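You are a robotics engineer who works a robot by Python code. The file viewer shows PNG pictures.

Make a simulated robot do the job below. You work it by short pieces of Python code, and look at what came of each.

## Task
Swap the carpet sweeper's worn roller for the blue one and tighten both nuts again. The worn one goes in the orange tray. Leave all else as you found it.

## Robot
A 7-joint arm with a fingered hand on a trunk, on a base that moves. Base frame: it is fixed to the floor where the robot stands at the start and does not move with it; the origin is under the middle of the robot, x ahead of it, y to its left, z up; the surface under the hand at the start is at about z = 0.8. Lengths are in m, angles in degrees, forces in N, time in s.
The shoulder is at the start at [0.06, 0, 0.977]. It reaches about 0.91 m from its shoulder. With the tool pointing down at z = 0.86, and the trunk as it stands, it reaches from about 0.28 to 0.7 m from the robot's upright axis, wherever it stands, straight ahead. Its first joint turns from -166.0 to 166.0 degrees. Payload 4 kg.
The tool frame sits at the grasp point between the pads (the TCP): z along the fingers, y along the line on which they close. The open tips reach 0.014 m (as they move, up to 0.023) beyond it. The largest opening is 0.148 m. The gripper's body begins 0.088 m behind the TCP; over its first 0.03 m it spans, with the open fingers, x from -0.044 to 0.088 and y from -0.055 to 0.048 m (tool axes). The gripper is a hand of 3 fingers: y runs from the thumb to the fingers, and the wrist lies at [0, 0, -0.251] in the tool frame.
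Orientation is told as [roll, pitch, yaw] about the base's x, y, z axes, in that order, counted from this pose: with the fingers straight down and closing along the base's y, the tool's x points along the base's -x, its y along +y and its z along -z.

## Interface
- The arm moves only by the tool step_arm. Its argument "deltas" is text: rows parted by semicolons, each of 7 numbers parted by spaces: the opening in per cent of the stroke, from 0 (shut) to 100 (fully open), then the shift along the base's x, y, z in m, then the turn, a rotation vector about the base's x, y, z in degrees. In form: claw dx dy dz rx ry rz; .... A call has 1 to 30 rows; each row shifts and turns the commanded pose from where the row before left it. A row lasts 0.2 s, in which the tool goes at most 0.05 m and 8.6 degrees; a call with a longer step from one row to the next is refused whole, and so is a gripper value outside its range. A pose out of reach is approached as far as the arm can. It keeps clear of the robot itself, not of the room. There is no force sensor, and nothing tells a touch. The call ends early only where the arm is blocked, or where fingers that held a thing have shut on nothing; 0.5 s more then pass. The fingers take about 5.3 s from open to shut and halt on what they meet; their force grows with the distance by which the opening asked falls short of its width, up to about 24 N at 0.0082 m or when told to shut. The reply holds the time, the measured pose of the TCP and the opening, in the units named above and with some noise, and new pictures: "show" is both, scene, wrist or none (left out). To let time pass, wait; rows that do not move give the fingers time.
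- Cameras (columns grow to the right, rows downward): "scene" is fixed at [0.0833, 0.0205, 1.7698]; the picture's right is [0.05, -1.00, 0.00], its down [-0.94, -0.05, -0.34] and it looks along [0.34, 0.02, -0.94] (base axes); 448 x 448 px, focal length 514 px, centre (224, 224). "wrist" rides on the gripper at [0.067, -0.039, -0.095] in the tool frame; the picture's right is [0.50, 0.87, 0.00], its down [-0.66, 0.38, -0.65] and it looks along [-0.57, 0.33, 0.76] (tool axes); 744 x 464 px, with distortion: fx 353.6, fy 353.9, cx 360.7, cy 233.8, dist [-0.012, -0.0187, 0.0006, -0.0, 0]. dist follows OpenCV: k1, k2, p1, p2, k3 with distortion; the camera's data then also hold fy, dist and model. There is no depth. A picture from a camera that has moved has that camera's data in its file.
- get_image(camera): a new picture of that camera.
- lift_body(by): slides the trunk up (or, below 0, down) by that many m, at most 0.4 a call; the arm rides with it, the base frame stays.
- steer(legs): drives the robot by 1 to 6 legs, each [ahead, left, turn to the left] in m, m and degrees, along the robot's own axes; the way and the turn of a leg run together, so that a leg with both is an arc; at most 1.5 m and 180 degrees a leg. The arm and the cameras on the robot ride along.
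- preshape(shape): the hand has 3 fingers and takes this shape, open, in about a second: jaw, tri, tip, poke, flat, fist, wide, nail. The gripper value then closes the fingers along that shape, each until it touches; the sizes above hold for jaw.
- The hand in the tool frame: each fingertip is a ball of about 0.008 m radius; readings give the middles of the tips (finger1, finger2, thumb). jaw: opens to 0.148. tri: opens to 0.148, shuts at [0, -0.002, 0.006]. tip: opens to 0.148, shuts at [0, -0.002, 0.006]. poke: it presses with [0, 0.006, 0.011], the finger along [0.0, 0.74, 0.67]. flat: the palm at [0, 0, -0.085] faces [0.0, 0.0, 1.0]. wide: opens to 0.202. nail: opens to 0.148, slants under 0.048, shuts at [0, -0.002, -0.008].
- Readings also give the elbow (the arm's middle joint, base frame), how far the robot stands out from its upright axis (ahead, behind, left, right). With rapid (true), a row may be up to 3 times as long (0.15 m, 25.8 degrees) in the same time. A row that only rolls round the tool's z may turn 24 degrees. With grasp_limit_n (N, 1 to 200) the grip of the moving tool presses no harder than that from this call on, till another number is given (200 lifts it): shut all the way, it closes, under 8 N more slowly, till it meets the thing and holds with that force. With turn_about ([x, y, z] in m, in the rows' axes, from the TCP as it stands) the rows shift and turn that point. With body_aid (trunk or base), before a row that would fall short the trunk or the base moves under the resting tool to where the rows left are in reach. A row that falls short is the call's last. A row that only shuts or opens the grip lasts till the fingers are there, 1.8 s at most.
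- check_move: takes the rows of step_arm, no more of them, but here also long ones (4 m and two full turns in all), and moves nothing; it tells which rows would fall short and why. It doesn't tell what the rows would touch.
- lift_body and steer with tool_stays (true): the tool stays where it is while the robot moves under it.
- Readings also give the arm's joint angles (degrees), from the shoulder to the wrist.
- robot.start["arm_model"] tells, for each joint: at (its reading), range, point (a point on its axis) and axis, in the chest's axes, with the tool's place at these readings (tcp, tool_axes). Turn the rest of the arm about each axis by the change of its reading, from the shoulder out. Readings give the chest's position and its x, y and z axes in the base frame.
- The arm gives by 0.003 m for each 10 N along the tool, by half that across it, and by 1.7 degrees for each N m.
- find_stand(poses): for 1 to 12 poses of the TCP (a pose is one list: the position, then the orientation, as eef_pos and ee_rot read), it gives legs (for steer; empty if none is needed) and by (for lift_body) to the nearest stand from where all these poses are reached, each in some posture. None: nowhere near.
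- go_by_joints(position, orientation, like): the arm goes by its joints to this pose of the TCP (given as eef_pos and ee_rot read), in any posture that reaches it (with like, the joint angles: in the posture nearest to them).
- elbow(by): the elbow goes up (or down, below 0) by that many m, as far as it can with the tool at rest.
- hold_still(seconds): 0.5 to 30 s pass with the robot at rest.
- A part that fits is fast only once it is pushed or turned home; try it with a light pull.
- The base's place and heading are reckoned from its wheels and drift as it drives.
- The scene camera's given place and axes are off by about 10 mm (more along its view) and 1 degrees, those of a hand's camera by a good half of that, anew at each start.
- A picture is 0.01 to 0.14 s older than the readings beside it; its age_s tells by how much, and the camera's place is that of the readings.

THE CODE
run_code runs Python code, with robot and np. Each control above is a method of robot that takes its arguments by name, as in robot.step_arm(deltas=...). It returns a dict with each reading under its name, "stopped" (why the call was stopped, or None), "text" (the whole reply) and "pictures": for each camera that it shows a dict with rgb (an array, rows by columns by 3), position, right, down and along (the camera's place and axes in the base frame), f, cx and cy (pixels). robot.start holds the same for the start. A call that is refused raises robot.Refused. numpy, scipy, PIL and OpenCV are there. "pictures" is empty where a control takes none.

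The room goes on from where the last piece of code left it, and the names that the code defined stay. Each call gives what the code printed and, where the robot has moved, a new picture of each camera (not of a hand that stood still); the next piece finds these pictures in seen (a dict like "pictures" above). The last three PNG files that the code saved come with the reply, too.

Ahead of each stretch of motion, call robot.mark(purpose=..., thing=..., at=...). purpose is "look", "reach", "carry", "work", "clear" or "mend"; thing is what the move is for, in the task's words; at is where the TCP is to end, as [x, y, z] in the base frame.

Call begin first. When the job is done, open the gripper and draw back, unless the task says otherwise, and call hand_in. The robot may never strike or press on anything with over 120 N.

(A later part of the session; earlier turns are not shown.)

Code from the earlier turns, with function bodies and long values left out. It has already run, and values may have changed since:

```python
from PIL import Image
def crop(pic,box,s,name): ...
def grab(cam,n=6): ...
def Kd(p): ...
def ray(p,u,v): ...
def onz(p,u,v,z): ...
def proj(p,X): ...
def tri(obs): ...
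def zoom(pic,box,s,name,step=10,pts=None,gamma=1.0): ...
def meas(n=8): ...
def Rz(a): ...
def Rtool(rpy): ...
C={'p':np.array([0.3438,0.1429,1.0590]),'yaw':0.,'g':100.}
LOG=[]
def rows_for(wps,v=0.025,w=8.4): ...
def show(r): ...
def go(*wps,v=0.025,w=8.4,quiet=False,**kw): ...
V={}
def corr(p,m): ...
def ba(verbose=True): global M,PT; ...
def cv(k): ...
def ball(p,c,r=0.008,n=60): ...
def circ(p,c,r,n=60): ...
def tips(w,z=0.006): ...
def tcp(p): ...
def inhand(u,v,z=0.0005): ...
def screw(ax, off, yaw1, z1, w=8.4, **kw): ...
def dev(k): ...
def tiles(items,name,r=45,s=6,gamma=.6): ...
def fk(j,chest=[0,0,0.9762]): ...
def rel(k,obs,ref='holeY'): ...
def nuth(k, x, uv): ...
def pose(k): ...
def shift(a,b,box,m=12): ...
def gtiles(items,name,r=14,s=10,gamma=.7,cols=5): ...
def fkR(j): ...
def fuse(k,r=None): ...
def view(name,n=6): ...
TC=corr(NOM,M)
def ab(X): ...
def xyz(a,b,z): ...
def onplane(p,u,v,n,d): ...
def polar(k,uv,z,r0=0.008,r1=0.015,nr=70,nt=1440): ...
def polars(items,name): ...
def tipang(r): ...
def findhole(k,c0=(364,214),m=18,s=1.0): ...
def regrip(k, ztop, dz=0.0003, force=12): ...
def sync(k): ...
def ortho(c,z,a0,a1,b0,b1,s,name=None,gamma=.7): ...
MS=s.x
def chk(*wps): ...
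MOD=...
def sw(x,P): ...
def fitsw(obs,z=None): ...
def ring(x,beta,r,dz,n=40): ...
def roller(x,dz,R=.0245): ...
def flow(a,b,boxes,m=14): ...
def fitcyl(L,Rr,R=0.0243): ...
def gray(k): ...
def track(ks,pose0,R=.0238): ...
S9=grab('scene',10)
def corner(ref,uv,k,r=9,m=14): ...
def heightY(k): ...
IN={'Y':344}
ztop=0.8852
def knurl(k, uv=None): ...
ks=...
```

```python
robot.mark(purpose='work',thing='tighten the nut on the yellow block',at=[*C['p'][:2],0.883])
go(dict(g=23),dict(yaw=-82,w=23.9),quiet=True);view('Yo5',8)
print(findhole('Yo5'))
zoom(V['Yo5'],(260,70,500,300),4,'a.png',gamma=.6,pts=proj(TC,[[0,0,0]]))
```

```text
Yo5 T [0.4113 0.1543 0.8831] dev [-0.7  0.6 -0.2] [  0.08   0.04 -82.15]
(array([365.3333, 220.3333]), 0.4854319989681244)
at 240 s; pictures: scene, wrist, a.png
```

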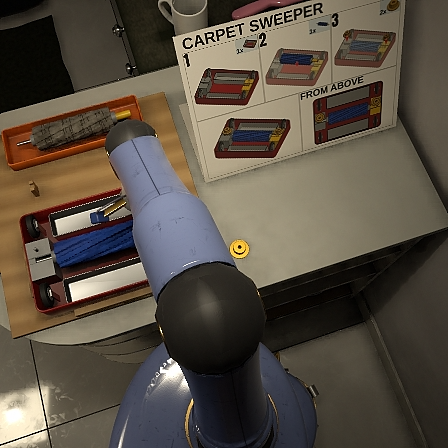

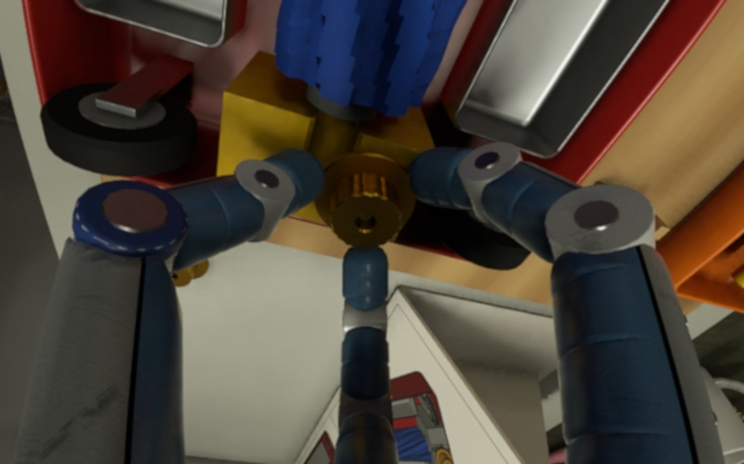

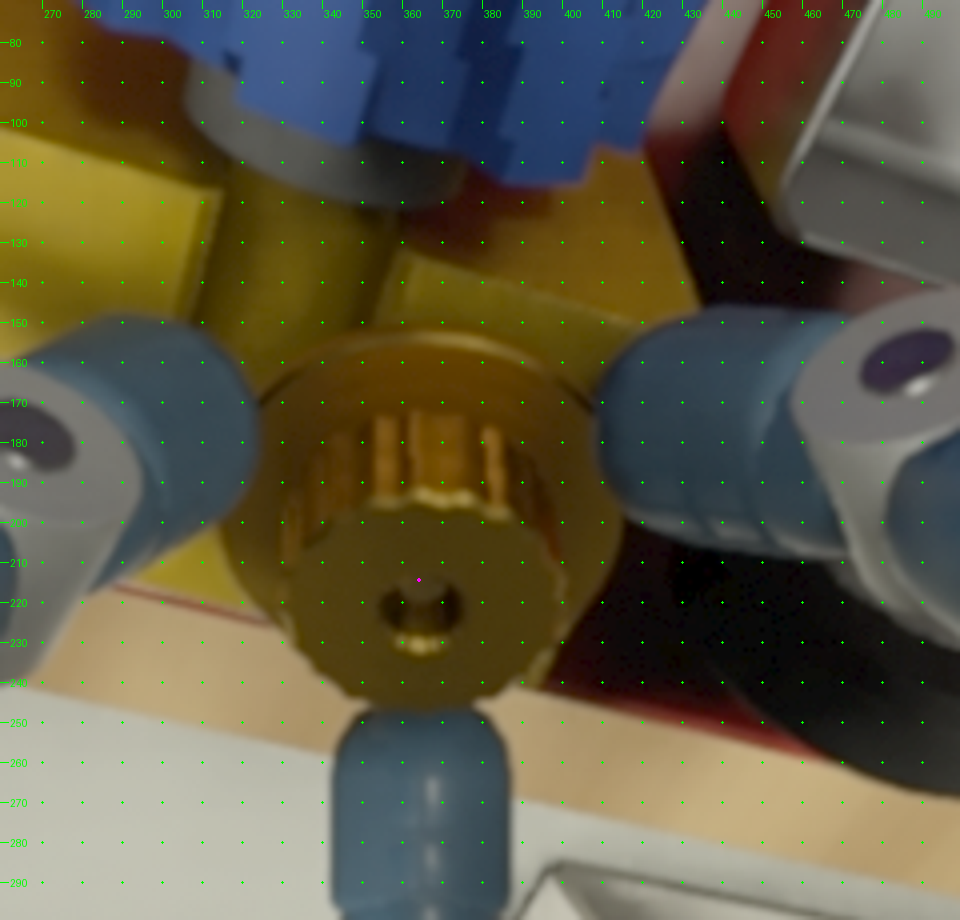

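```python
o=inhand(364.8,222.3,-0.0013);d=V['Yo5']['R']@[o[0],o[1],0];print(d)
go(dict(p=C['p']+d+[0,0,-.0003],g=20,n=1),dict(g=0),grasp_limit_n=200,quiet=True);view('Y5',8);s0,z=tipang(LOG[-1][1]);ks=['Y5']
for i in range(3):
    r=go(dict(yaw=C['yaw']-10,n=1),quiet=True);s,z=tipang(r);k='Y5_%d'%i;view(k,8);ks.append(k)
    if abs(s-s0).max()>3 or z.min()<1: break
tiles([(k,364,200) for k in ks],'a.png',r=50,s=4,gamma=.8)
```

```text
[ 0.0016 -0.0018  0.    ]
Y5 T [0.4124 0.1505 0.8834] dev [-1.2 -1.4  0.4] [ -0.11  -0.43 -82.42]
   side [-0.7 -1.  -0.3] r [18.3 18.5 16. ] z [3.8 6.1 5.9] dev [-1.  -0.8  0.6] yaw -82.4 278.0
   side [-0.4 -1.6 -0.3] r [18.9 18.2 16. ] z [4.3 6.2 5.9] dev [-1.  -0.7  0.5] yaw -91.9 268.0
Y5_0 T [0.4128 0.151  0.8831] dev [-0.8 -0.9  0.1] [ -0.38  -0.36 -92.01]
   side [-0.4 -1.6 -0.3] r [18.9 18.2 16. ] z [4.3 6.2 5.9] dev [-1.4 -1.7 -0.6] yaw -102.3 258.0
Y5_1 T [0.4121 0.1504 0.8831] dev [-1.5 -1.5  0.1] [  -0.32   -0.29 -102.22]
   side [-0.4 -1.6 -0.3] r [18.9 18.2 16. ] z [4.3 6.2 5.9] dev [-1.8 -1.4 -0.7] yaw -112.3 248.0
Y5_2 T [0.4117 0.1507 0.883 ] dev [-1.9 -1.2  0. ] [  -0.19   -0.39 -112.26]
at 243 s; pictures: scene, wrist, a.png
```

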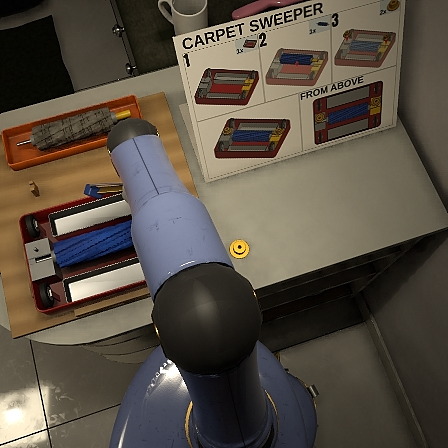

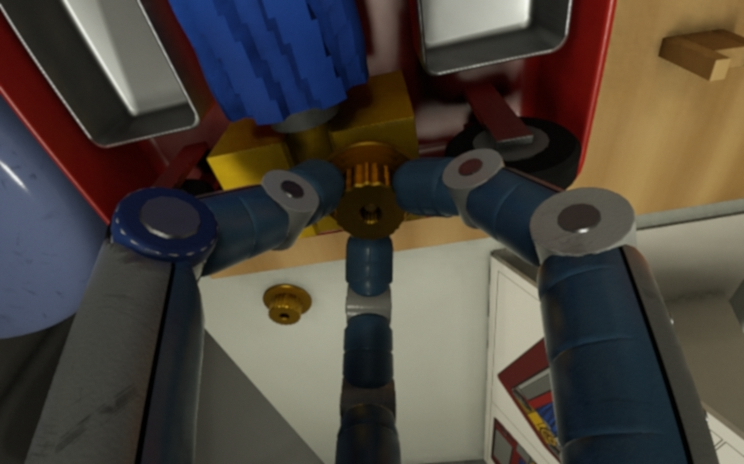

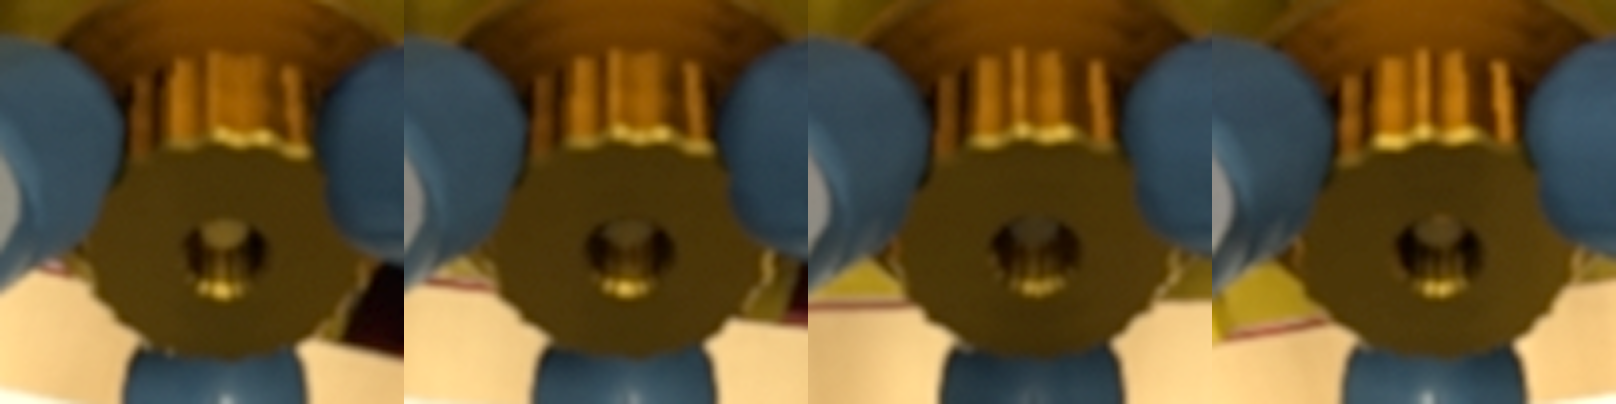

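```python
def tighten(pref,prev,n,s0,step=10,start=0):
    ks=[prev]
    for i in range(start,start+n):
        r=go(dict(yaw=C['yaw']-step,n=1),quiet=True);s,z=tipang(r);k='%s_%d'%(pref,i);view(k,8)
        u,v=np.round(HU).astype(int)
        a=shift(ks[-1],k,(u-15,v-44,u+16,v-22),7);h=shift(ks[-1],k,(u-14,v-11,u+15,v+12),7);ks.append(k)
        print('   knurl',a,'hole',h)
        if abs(s-s0).max()>3 or z.min()<1 or abs(a[0]-h[0])>1.6 or a[2]<.8 or r['stopped']: break
    return ks
HU=(371,212.5)
ks=tighten('Y5','Y5_2',11,s0,start=3)
tiles([(k,364,200) for k in ks[-4:]],'a.png',r=50,s=4,gamma=.8)
```

```text
side [-0.4 -1.6 -0.3] r [18.9 18.2 16. ] z [4.3 6.2 5.9] dev [-1.8 -0.6 -0.5] yaw -122.0 238.0
Y5_3 T [0.4118 0.1516 0.883 ] dev [-1.7 -0.4 -0. ] [  -0.     -0.54 -121.99]
   knurl [0.07 0.3  0.93] hole [0.7  0.03 0.9 ]
   side [-0.4 -1.6 -0.3] r [18.9 18.2 16. ] z [4.3 6.2 5.9] dev [-2.3 -0.4 -0.5] yaw -132.1 228.0
Y5_4 T [0.4115 0.1512 0.8831] dev [-2.1 -0.7  0.1] [   0.04   -0.36 -132.09]
   knurl [-0.03 -0.64  0.95] hole [ 0.35 -0.52  0.91]
   side [-1.5 -1.7 -0.3] r [18.9 16.6 16. ] z [4.  5.8 5.9] dev [-1.6 -0.3 -1.6] yaw -142.1 218.0
Y5_5 T [0.412  0.1515 0.8819] dev [-1.6 -0.4 -1.1] [  -0.17   -0.29 -142.11]
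   knurl [-1.62 -0.15  0.94] hole [-0.21 -0.42  0.95]
   side [-1.5 -3.7 -0.3] r [18.9 16.8 16. ] z [4.  6.  5.9] dev [-1.8  0.2 -1.6] yaw -151.6 208.0
Y5_6 T [0.4115 0.1522 0.8822] dev [-2.1  0.3 -0.8] [  -0.16   -0.49 -151.67]
   knurl [-0.37  0.51  0.96] hole [0.11 0.43 0.86]
   side [-1.5 -3.7 -0.3] r [18.9 16.8 16. ] z [4.  6.  5.9] dev [-3.1  0.3 -0.2] yaw -161.8 198.0
Y5_7 T [0.4109 0.153  0.8824] dev [-2.7  1.  -0.6] [  -0.12   -0.57 -161.82]
   knurl [-0.47  0.25  0.94] hole [0.84 1.08 0.84]
   side [-2.5 -6.1 -0.3] r [19.4 18.5 16. ] z [4.3 6.  5.9] dev [-5.1  1.6 -0.6] yaw -171.2 188.0
Y5_8 T [0.4101 0.1529 0.8822] dev [-3.5  1.  -0.8] [  -0.15   -0.68 -171.25]
   knurl [-3.44 -1.97  0.86] hole [ 0.29 -1.97  0.83]
at 247 s; pictures: scene, wrist, a.png
```

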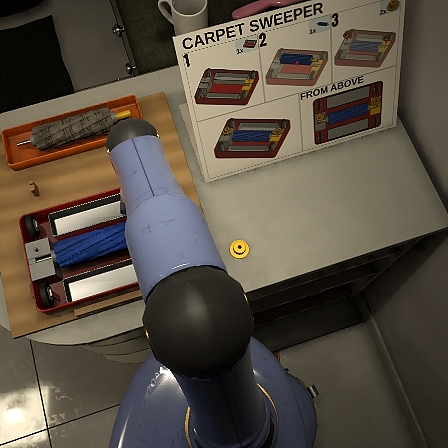

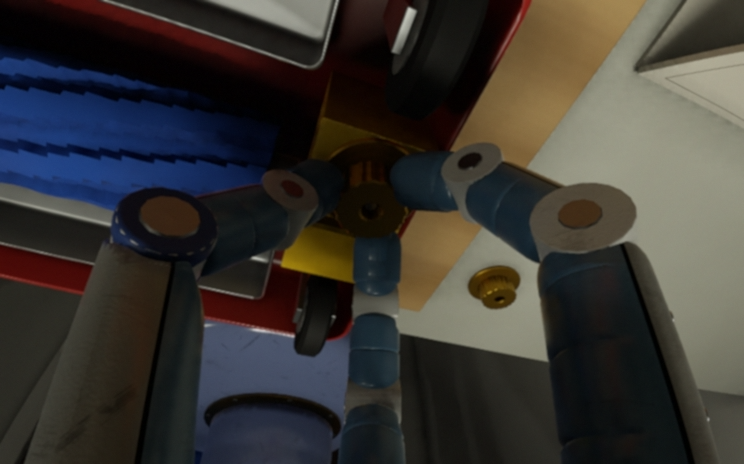

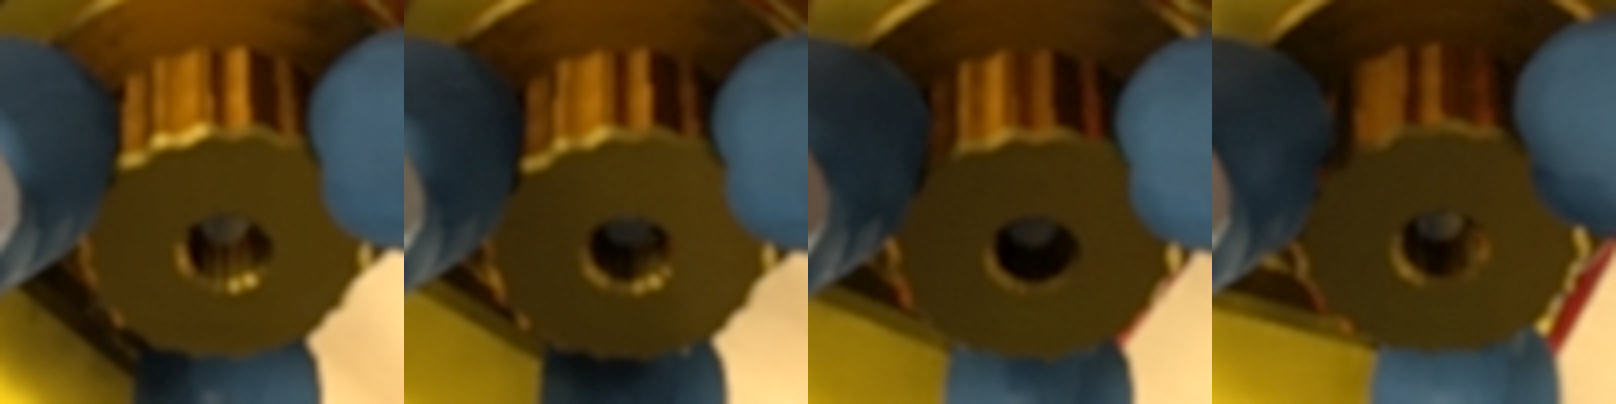

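```python
r=go(dict(p=C['p']+[-.002,.001,0],yaw=C['yaw']-8,n=1),quiet=True);tipang(r);view('Y5_9',12)
u,v=371,211
print(shift('Y5_8','Y5_9',(u-15,v-44,u+16,v-22),7),shift('Y5_8','Y5_9',(u-14,v-11,u+15,v+12),7))
tiles([(k,364,200) for k in ['Y5_7','Y5_8','Y5_9']],'a.png',r=60,s=4,gamma=.8)
for k in ['Y5_6','Y5_7','Y5_8','Y5_9']: print(findhole(k,(371,211),6))
polars([(k,findhole(k,(371,211),6)[0],V[k]['T'][2]+.001) for k in ['Y5_6','Y5_7','Y5_8','Y5_9']],'b.png')
```

```text
side [-6.4 -8.6 -0.3] r [21.5 17.9 16. ] z [4.3 5.1 5.9] dev [-3.7  1.5  0.6] yaw -179.2 180.0
Y5_9 T [0.4087 0.1543 0.8826] dev [-2.9  1.3 -0.4] [  -0.02   -0.52 -179.2 ]
[ 7.     -3.      0.4813] [ 3.28 -3.16  0.82]
(array([370.    , 210.6667]), 0.7477638721466064)
(array([370.6667, 211.3333]), 0.9000911116600037)
(array([370.6667, 209.    ]), 0.5067861676216125)
(array([373.3333, 206.3333]), 0.7489848732948303)
at 248 s; pictures: scene, wrist, a.png, b.png
```

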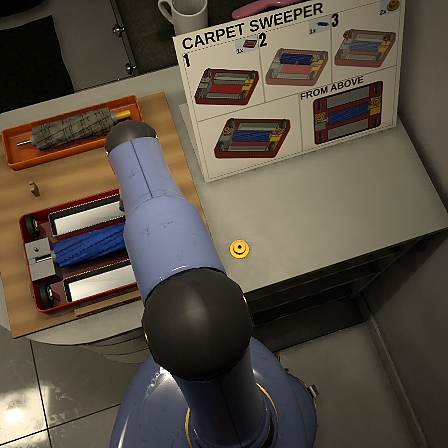

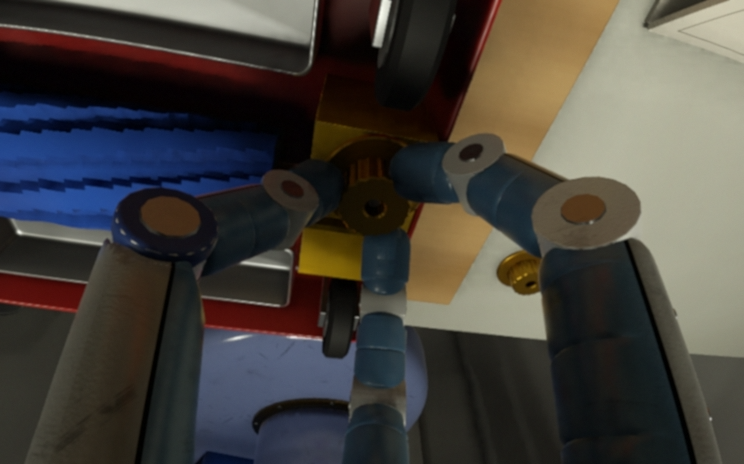

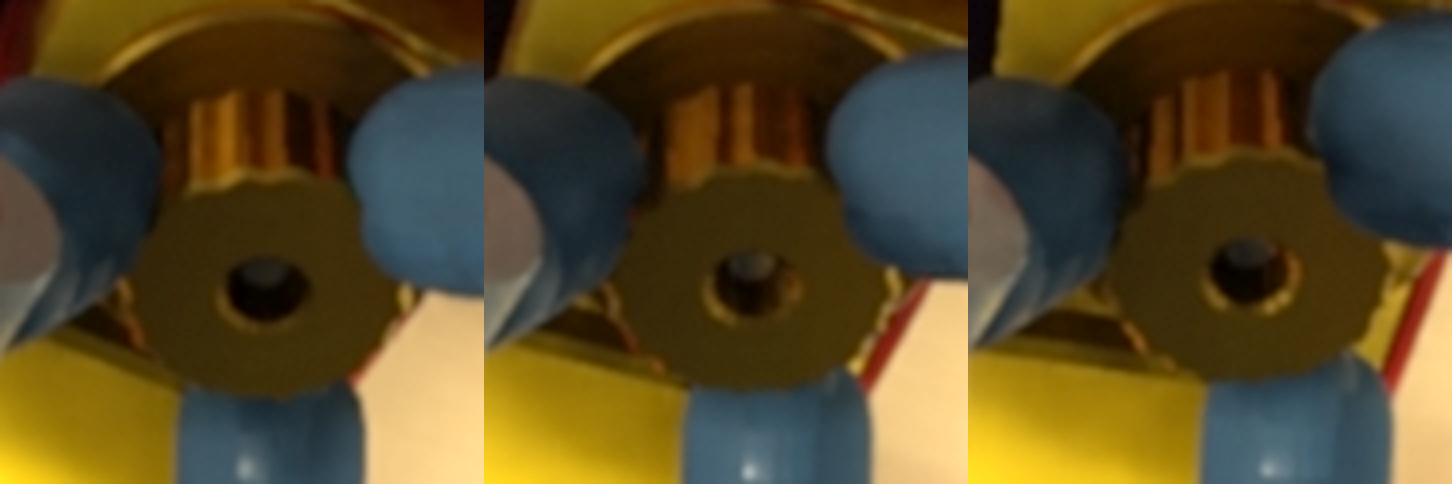

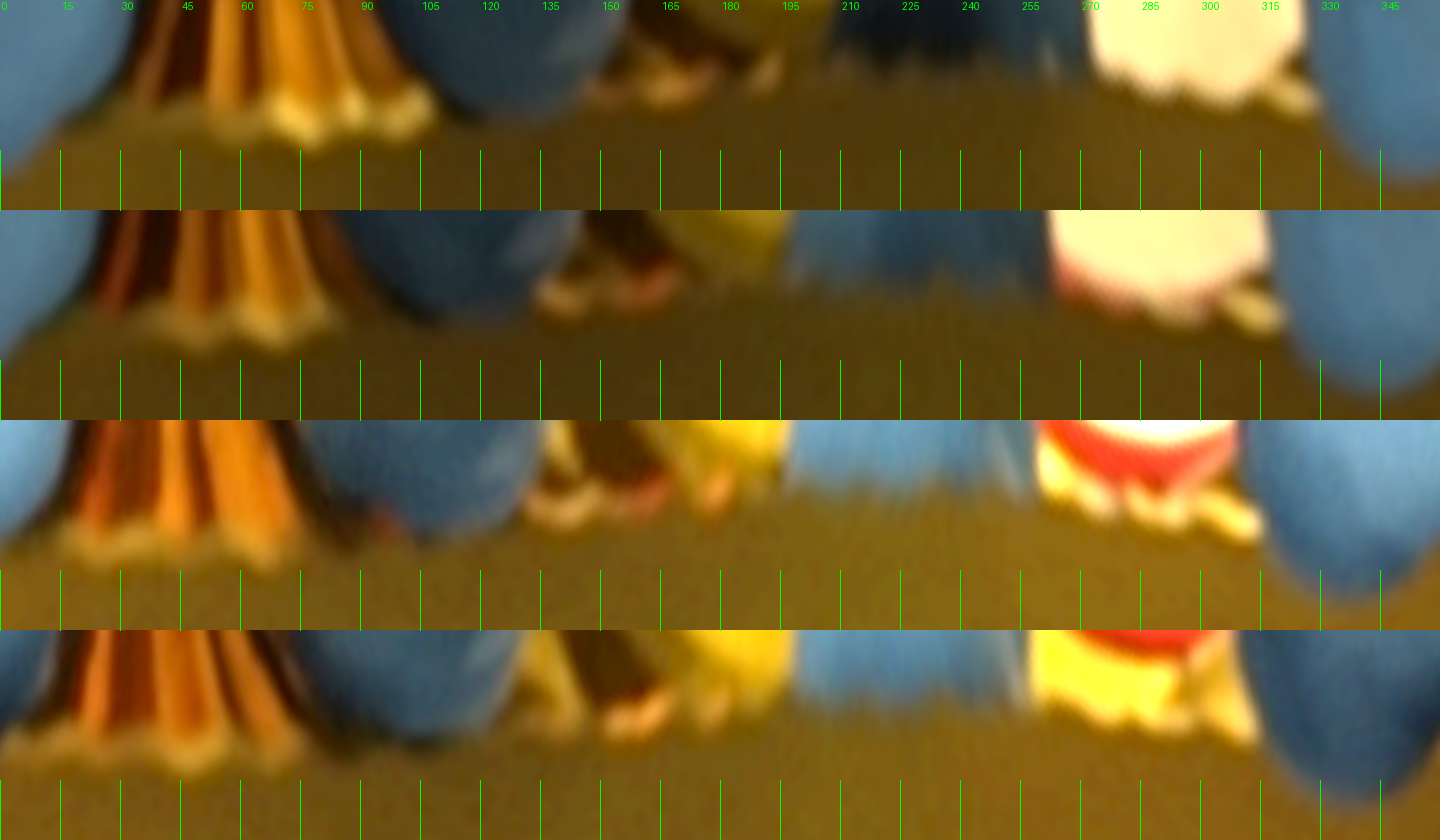

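```python
robot.mark(purpose='clear',thing='nut on the yellow block',at=[0.412,0.153,0.91])
go(dict(g=26),dict(p=C['p']+[0,0,.025],n=3),quiet=True);view('Y6',10);sync('Y6')
robot.mark(purpose='reach',thing='nut for the grey block',at=[0.3735,-0.0006,0.8185])
go(dict(p=[0.405,0.115,0.925],yaw=-110),dict(p=[0.385,0.03,0.92],yaw=-10),dict(p=[0.374,0.002,0.885],yaw=45),dict(p=[0.3735,-0.0006,0.852],yaw=75),w=17,rapid=True);view('M0',8)
zoom(V['Y6'],(260,50,480,260),5,'a.png',gamma=.6)
zoom(V['M0'],(260,70,480,270),4,'b.png',gamma=.6,pts=proj(cv('M0'),[[0.3735,-0.0006,0.8178]]))
S10=grab('scene',10);c10=corr(S10,MS)
ims=[np.array(ortho(corr(s_,MS),0.8686,0.30,0.54,-0.10,0.31,3000)) for s_ in (S9,S10)]
Image.fromarray(np.vstack(ims)).save('c.png')
```

```text
Y6 T [0.4107 0.1536 0.9072] dev [-0.9  0.7 -0.8] [  0.02   0.05 179.76]
t 253.2 stop None pos [0.3754, -0.0016, 0.8514] rot [0.1, -0.3, 75.2] w 0.0386 
   tips [[0.0236, 0.0136, 0.0059], [-0.0236, 0.0142, 0.0056], [0.0, -0.0267, 0.0061]] j [-1.7, 4.4, -2.2, 131.4, 0.6, 44.2, -166.1] | cmd [ 0.3735 -0.0006  0.852 ] 75.0 26
M0 T [ 0.3742 -0.0015  0.8521] dev [ 0.7 -0.9  0.1] [ 0.06 -0.25 75.18]
at 253 s; pictures: scene, wrist, a.png, b.png, c.png
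```

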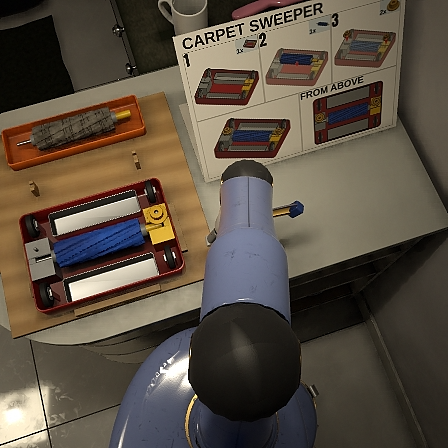

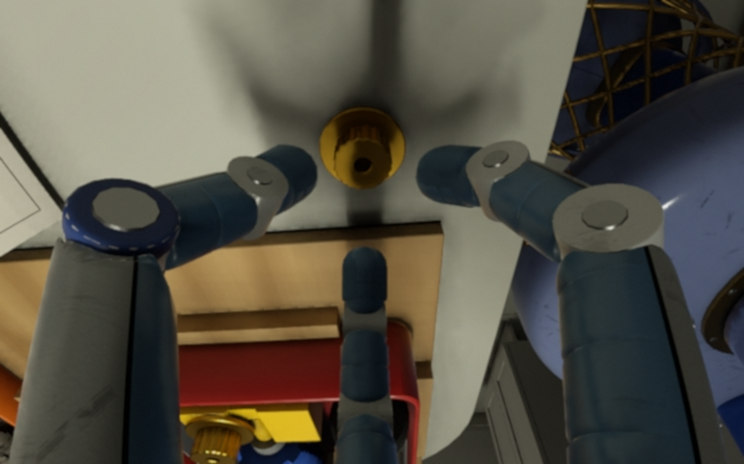

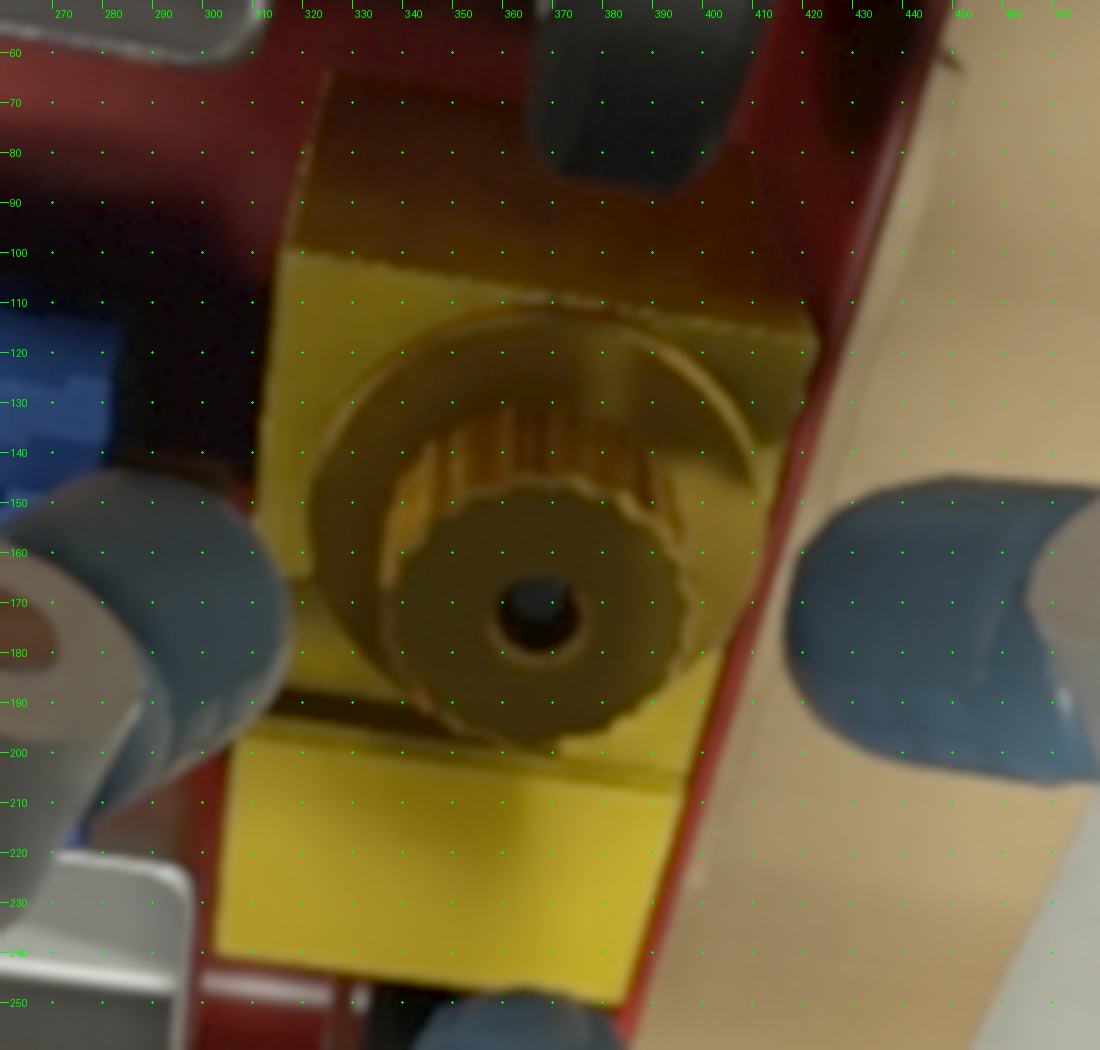

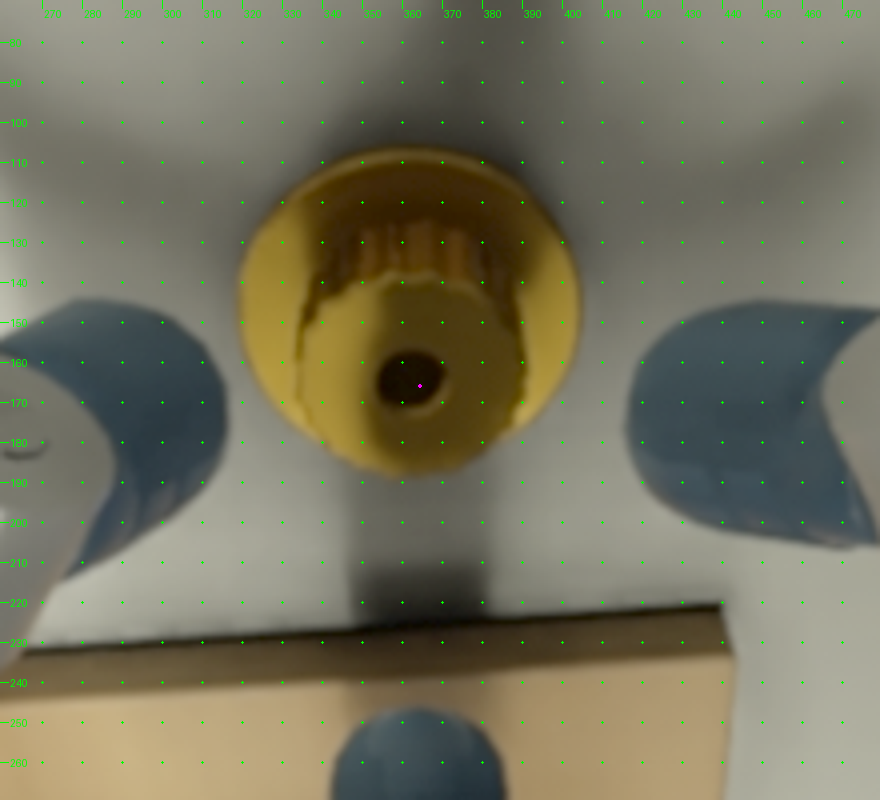

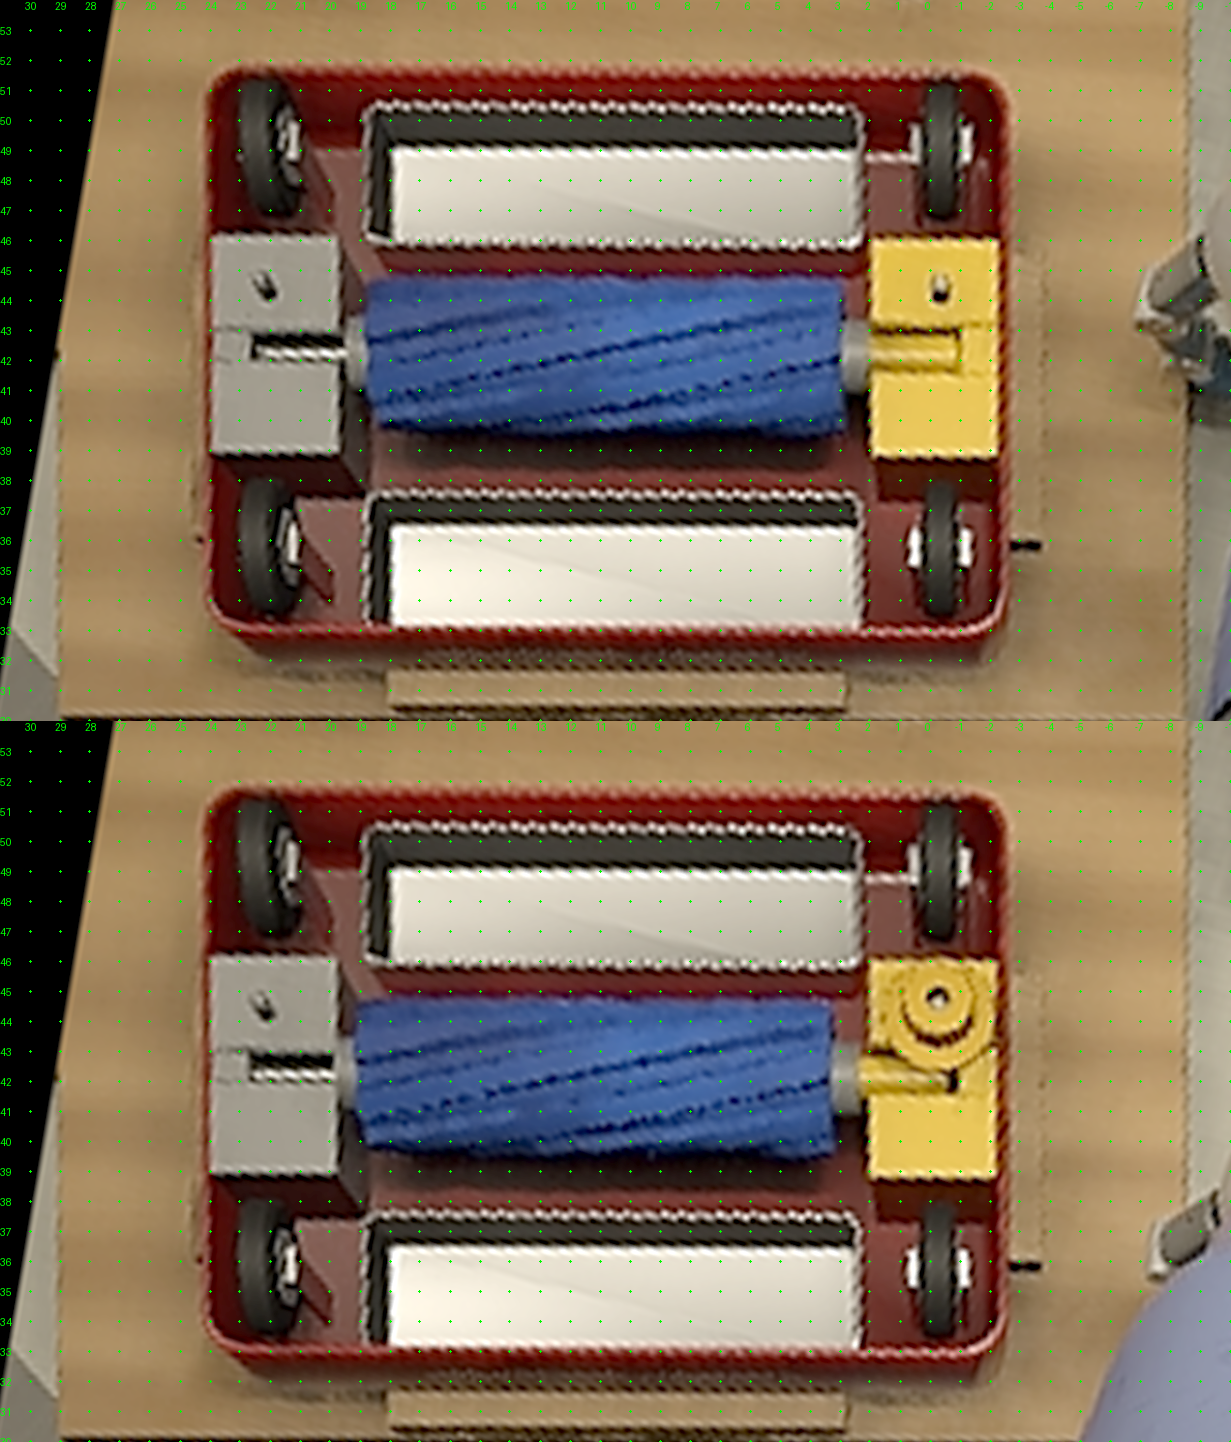

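```python
sync('M0')
X=onz(cv('M0'),362.3,164.7,0.8178);print(X)
go(dict(p=[*X[:2],0.832],g=23,n=2),dict(p=[*X[:2],0.8185],n=3),quiet=True);view('M1',4);uv,sc=findhole('M1');print(uv,sc)
assert abs(uv-[364.3,212.5]).max()<4.5
go(dict(g=0),grasp_limit_n=12,quiet=True);view('M2',4);uv,sc=findhole('M2');print(uv,sc);s,z=tipang(LOG[-1][1])
assert abs(uv-[364.3,213.5]).max()<5 and abs(s).max()<3 and LOG[-1][1]['gripper_width']>0.012
SG=xyz(.4423,.2208,0)[:2];print(SG)
robot.mark(purpose='carry',thing='nut for the grey block',at=[*SG,0.889])
go(dict(p=C['p']+[0,0,.012],n=2),dict(p=[0.375,0.004,0.88],yaw=78),dict(p=[0.376,0.045,0.925],yaw=85),dict(p=[0.372,0.13,0.937],yaw=100,v=.03),dict(p=[0.346,0.325,0.93],yaw=136,v=.033),dict(p=[*SG,0.912],yaw=144),dict(p=[*SG,0.902],n=2));view('M3',14);print(findhole('M3'));tipang(LOG[-1][1])
zoom(V['M3'],(260,70,500,300),5,'a.png',gamma=.55,pts=proj(cv('M3'),sw(np.array([*xyz(.4253,.1093,.868),20.3]),list(MOD.values()))))
```

```text
[ 0.3745 -0.0009  0.8178]
M1 T [ 0.3742 -0.001   0.8188] dev [-0.3 -0.1  0.3] [ 0.01 -0.19 74.89]
[364.3333 214.3333] 1.2008370161056519
M2 T [ 0.3744 -0.001   0.8191] dev [-0.1 -0.1  0.6] [-0.07 -0.21 74.89]
[363. 215.] 1.1270352602005005
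   side [ 1.3  1.1 -0.1] r [17.1 17.3 17.9] z [5.3 4.7 5.1] dev [-0.2  0.5  0.7] yaw 74.9 75.2
[0.3357 0.3629]
t 260.3 stop None pos [0.3345, 0.3638, 0.9025] rot [-0.3, 0.0, 144.0] w 0.0216 
   tips [[0.015, 0.0092, 0.0046], [-0.0155, 0.0077, 0.0047], [-0.0002, -0.0175, 0.0053]] j [-32.2, 22.7, 26.3, 98.1, -11.2, 61.6, -171.8] | cmd [0.3357 0.3629 0.902 ] 144.0 0
M3 T [0.3348 0.3633 0.9026] dev [-0.9  0.5  0.6] [ -0.25  -0.01 143.92]
(array([363.3333, 215.3333]), 0.921923041343689)
   side [ 0.5  1.1 -0.2] r [17.6 17.3 17.5] z [4.6 4.7 5.3] dev [-1.2  0.9  0.5] yaw 144.0 144.0
at 260 s; pictures: scene, wrist, a.png
```

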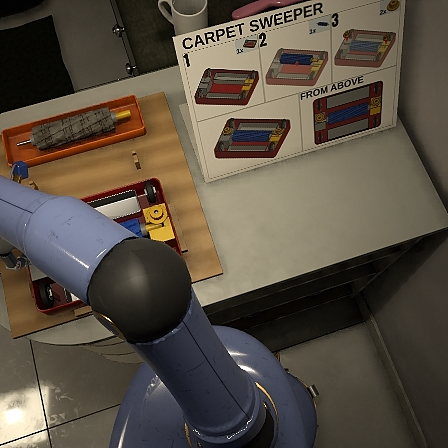

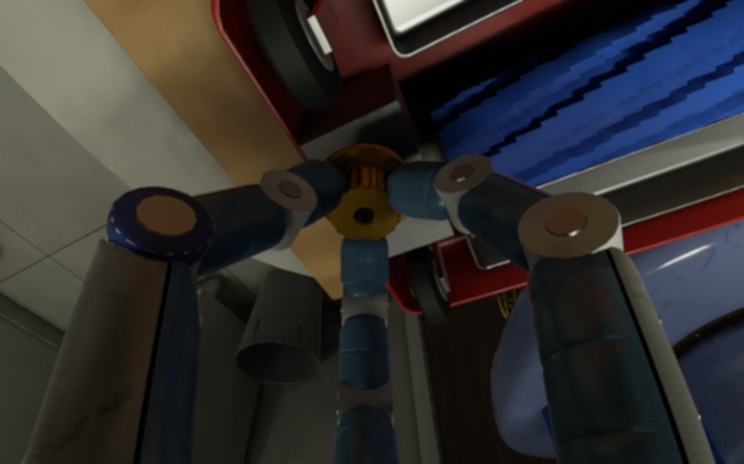

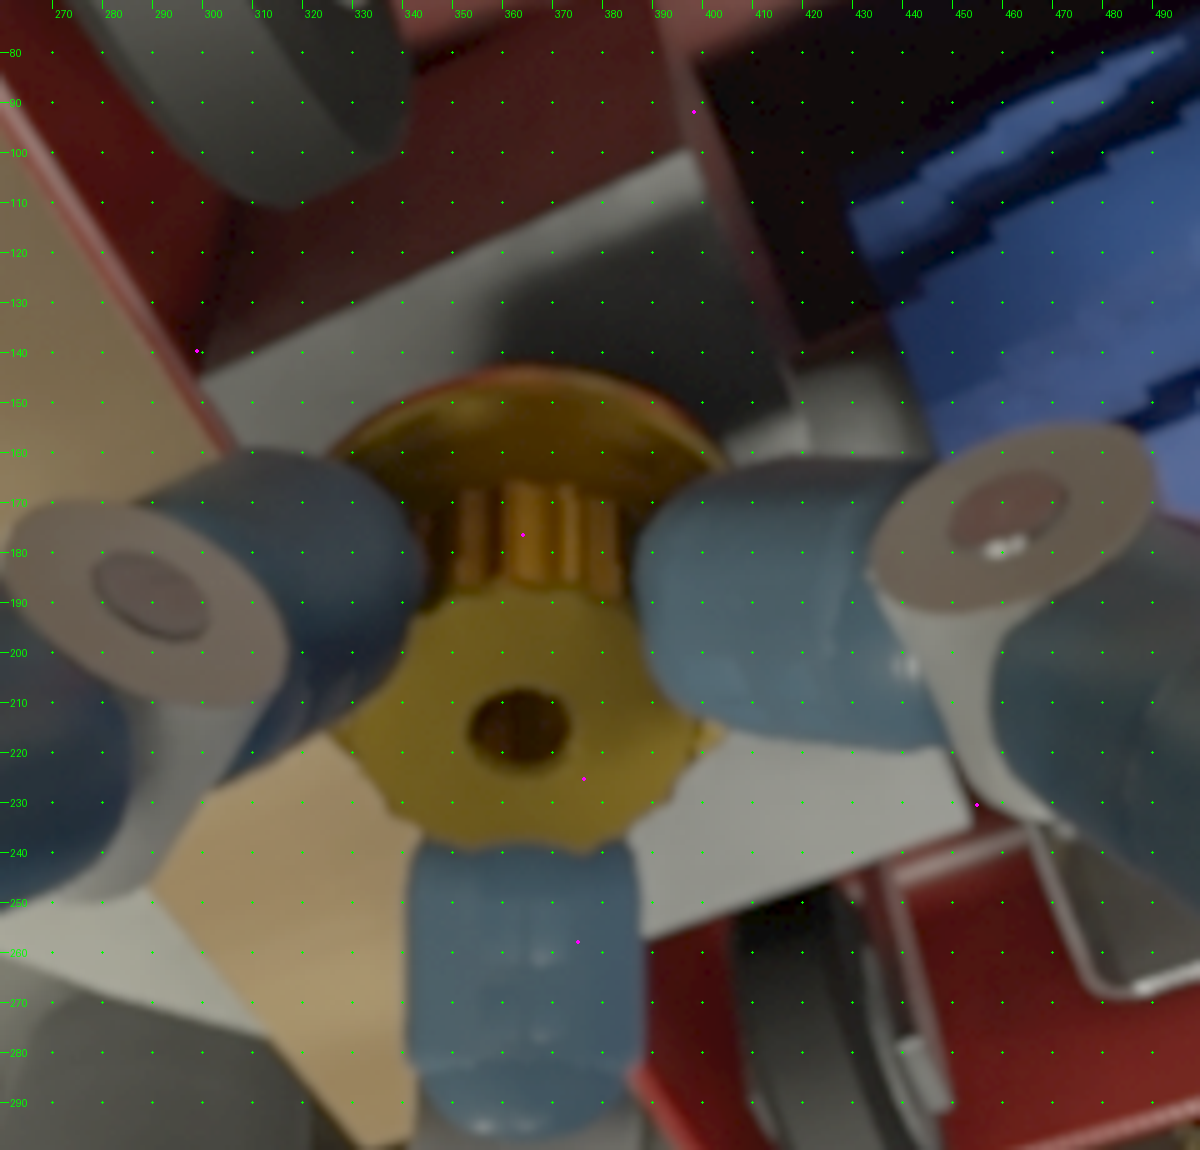

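```python
x=rel('M3',{'gFO':(299,145.3),'gFI':(397.7,98.8),'gNI':(454.5,235)},'holeG');nuth('M3',x,(363.3,215.3))
nut=onz(cv('M3'),363.3,215.3,V['M3']['T'][2]-.0002);e=nut-x[:3];print('err',e)
# the same measure where the nut is known to be on the stud
for k,ob,uv in [('23',{'gFI':(424,130.5),'gNI':(433.3,277)},(364.3,214.4)),('Go5',{'gFO':(305.3,142),'gFI':(423,124.3),'gNI':(430,267.7)},(365.3,210.7)),('G4',{'gFO':(298.5,154.5),'gFI':(409,118.5),'gNI':(448,261)},(364.8,212.8))]:
    x_=rel(k,ob,'holeG');nuth(k,x_,uv)
# nut's distance from the size of its flange
def flange(k):
    a=V[k]['rgb'].astype(np.float32);y=(a[...,0]-a[...,2])/(a.sum(2)+20)
    return y
for k in ['M2','M3']: print(k,shift('M1',k,(345,138,385,152),8),shift('M1',k,(350,203,380,226),8))
```

```text
M3 holeG [ 0.334   0.3636  0.8837 -0.6483] minus tcp [ -0.8056   0.2814 -18.9258] res [-0.   0.3  0.2 -0.2 -0.2 -0.1]
  nut up by 18.3 mm, miss 0.1
err [0.0003 0.0001 0.0187]
23 holeG [ 0.3303  0.3601  0.8833 -0.062 ] minus tcp [-0.2648 -0.1535 -0.3443] res [-0. -0.  0.  0.]
  nut up by -0.1 mm, miss 0.1
Go5 holeG [ 0.3341  0.3616  0.883  -0.7214] minus tcp [-0.8398 -0.7514 -7.6616] res [-0.1  0.2  0.2 -0.1 -0.1 -0.2]
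  nut up by 4.2 mm, miss 0.2
G4 holeG [ 0.3331  0.3628  0.8822 -0.2564] minus tcp [-1.7608 -0.0744 -7.2719] res [-0.5  0.7  0.8 -0.3 -0.5 -0.6]
  nut up by 4.0 mm, miss 0.2
M2 [-1.26  0.71  0.97] [-0.79  0.96  0.99]
M3 [ 6.23 -0.87  0.64] [-0.91  0.97  0.92]
at 260 s; pictures: none, as the robot has not moved
```

```python
p0=C['p']+[-.0003,-.0001,0]
go(dict(p=[*p0[:2],0.8985],n=1),dict(p=[*p0[:2],0.891],n=4),quiet=True);view('M4',8);sh=shift('M3','M4',(350,160,385,228));print(sh);s,z=tipang(LOG[-1][1])
if abs(sh[:2]).max()<1.5 and V['M4']['T'][2]-C['p'][2]<0.002:
    robot.mark(purpose='work',thing='screw the nut onto the grey block',at=[*p0[:2],0.884])
    go(dict(p=[*p0[:2],0.8858],n=3),quiet=True);view('M5',8);print(shift('M4','M5',(350,160,385,228)));tipang(LOG[-1][1])
    go(dict(p=[*p0[:2],0.8855],yaw=60),quiet=True);view('M6',4);s,z=tipang(LOG[-1][1]);print(findhole('M6'))
    if abs(s).max()<4 and z.min()>2:
        go(dict(p=[*p0[:2],0.8851],yaw=-200,w=16),rapid=True);view('H1',10);tipang(LOG[-1][1]);IN['G']=344
GREF={'gFO':(305.3,142),'gFI':(423,124.3),'gNI':(430,267.7)}
def heightG(k):
    ob={n:corner('Go5',GREF[n],k,r=8) for n in ['gFI','gNI']};uv,sc=findhole(k)
    x=rel(k,ob,'holeG');nuth(k,x,uv);print('  hole',uv,sc);return x
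for k in ['23','24','Go2','Go3','Go4','Go5','H1']:
    if k in V: heightG(k)
zoom(V[list(V)[-1]],(260,70,500,300),4,'a.png',gamma=.55)
```

```text
M4 T [0.3355 0.3633 0.8914] dev [0.1 0.5 0.4] [ -0.25   0.02 143.88]
[0.07 0.05 0.99]
   side [ 0.5  1.1 -0.2] r [17.6 17.3 17.5] z [4.6 4.7 5.3] dev [-0.2  0.6  0.4] yaw 143.9 144.0
M5 T [0.3353 0.3639 0.8877] dev [-0.1  1.1  1.9] [ -0.39  -0.01 143.85]
[0.26 0.94 0.96]
   side [-0.5 -0.6 -0.2] r [17.9 16.6 17.5] z [4.8 5.1 5.3] dev [-0.5  1.5  1.6] yaw 143.9 144.0
M6 T [0.335  0.3638 0.8878] dev [-0.4  1.   2.3] [-0.03 -0.28 60.11]
   side [ 0.5  1.1 -0.2] r [17.2 17.2 17.5] z [5.2 4.9 5.3] dev [-0.7  1.5  1.6] yaw 60.0 60.0
(array([364.3333, 217.6667]), 1.482856035232544)
t 268.4 stop None pos [0.3348, 0.3646, 0.8865] rot [0.1, -0.2, 159.8] w 0.0221 
   tips [[0.0146, 0.009, 0.0052], [-0.0135, 0.0076, 0.0039], [-0.0002, -0.0175, 0.0053]] j [-84.1, 27.3, -41.1, 99.1, 20.3, 61.4, 146.5] | cmd [0.3354 0.3628 0.8851] -200.0 0
H1 T [0.3351 0.3638 0.8867] dev [-0.3  1.   1.6] [  0.07  -0.25 159.78]
   side [ 0.5  0.2 -0.2] r [17.2 15.5 17.5] z [5.2 3.9 5.3] dev [-0.6  1.8  1.4] yaw 159.8 160.0
23 holeG [0.3294 0.3594 0.8809 0.2438] minus tcp [-1.1617 -0.8132 -2.7423] res [0. 0. 0. 0.]
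  nut up by 1.0 mm, miss 0.7
  hole [364.     214.3333] 1.091504454612732
24 holeG [0.3299 0.3592 0.8817 0.3148] minus tcp [-1.3552 -1.4707 -2.6593] res [-0. -0.  0. -0.]
  nut up by 0.7 mm, miss 0.7
  hole [365.6667 214.6667] 1.0260220766067505
Go2 holeG [ 0.3341  0.3617  0.882  -0.5875] minus tcp [-2.8132 -0.5147 -3.2127] res [-0. -0.  0. -0.]
  nut up by 2.4 mm, miss 0.5
  hole [362.6667 219.6667] 0.9588765501976013
Go3 holeG [ 0.3332  0.3615  0.8817 -0.4275] minus tcp [-1.6063 -0.23   -4.1767] res [ 0.  0. -0.  0.]
  nut up by 2.6 mm, miss 0.5
  hole [362.6667 215.3333] 0.9468397498130798
Go4 holeG [ 0.3339  0.3622  0.8828 -0.554 ] minus tcp [-0.7181 -0.3034 -5.6276] res [ 0. -0.  0. -0.]
  nut up by 3.2 mm, miss 0.1
  hole [364.3333 212.    ] 0.976321280002594
Go5 holeG [ 0.3341  0.3617  0.8832 -0.5947] minus tcp [-0.8439 -0.6782 -7.4572] res [ 0. -0.  0.  0.]
  nut up by 4.0 mm, miss 0.1
  hole [365.3333 210.6667] 0.8906251788139343
H1 holeG [ 0.3337  0.3629  0.8817 -0.6086] minus tcp [-1.4258 -0.8352 -5.0352] res [-0. -0. -0.  0.]
  nut up by 3.7 mm, miss 0.3
  hole [365.     215.6667] 0.9367209076881409
at 268 s; pictures: scene, wrist, a.png
```

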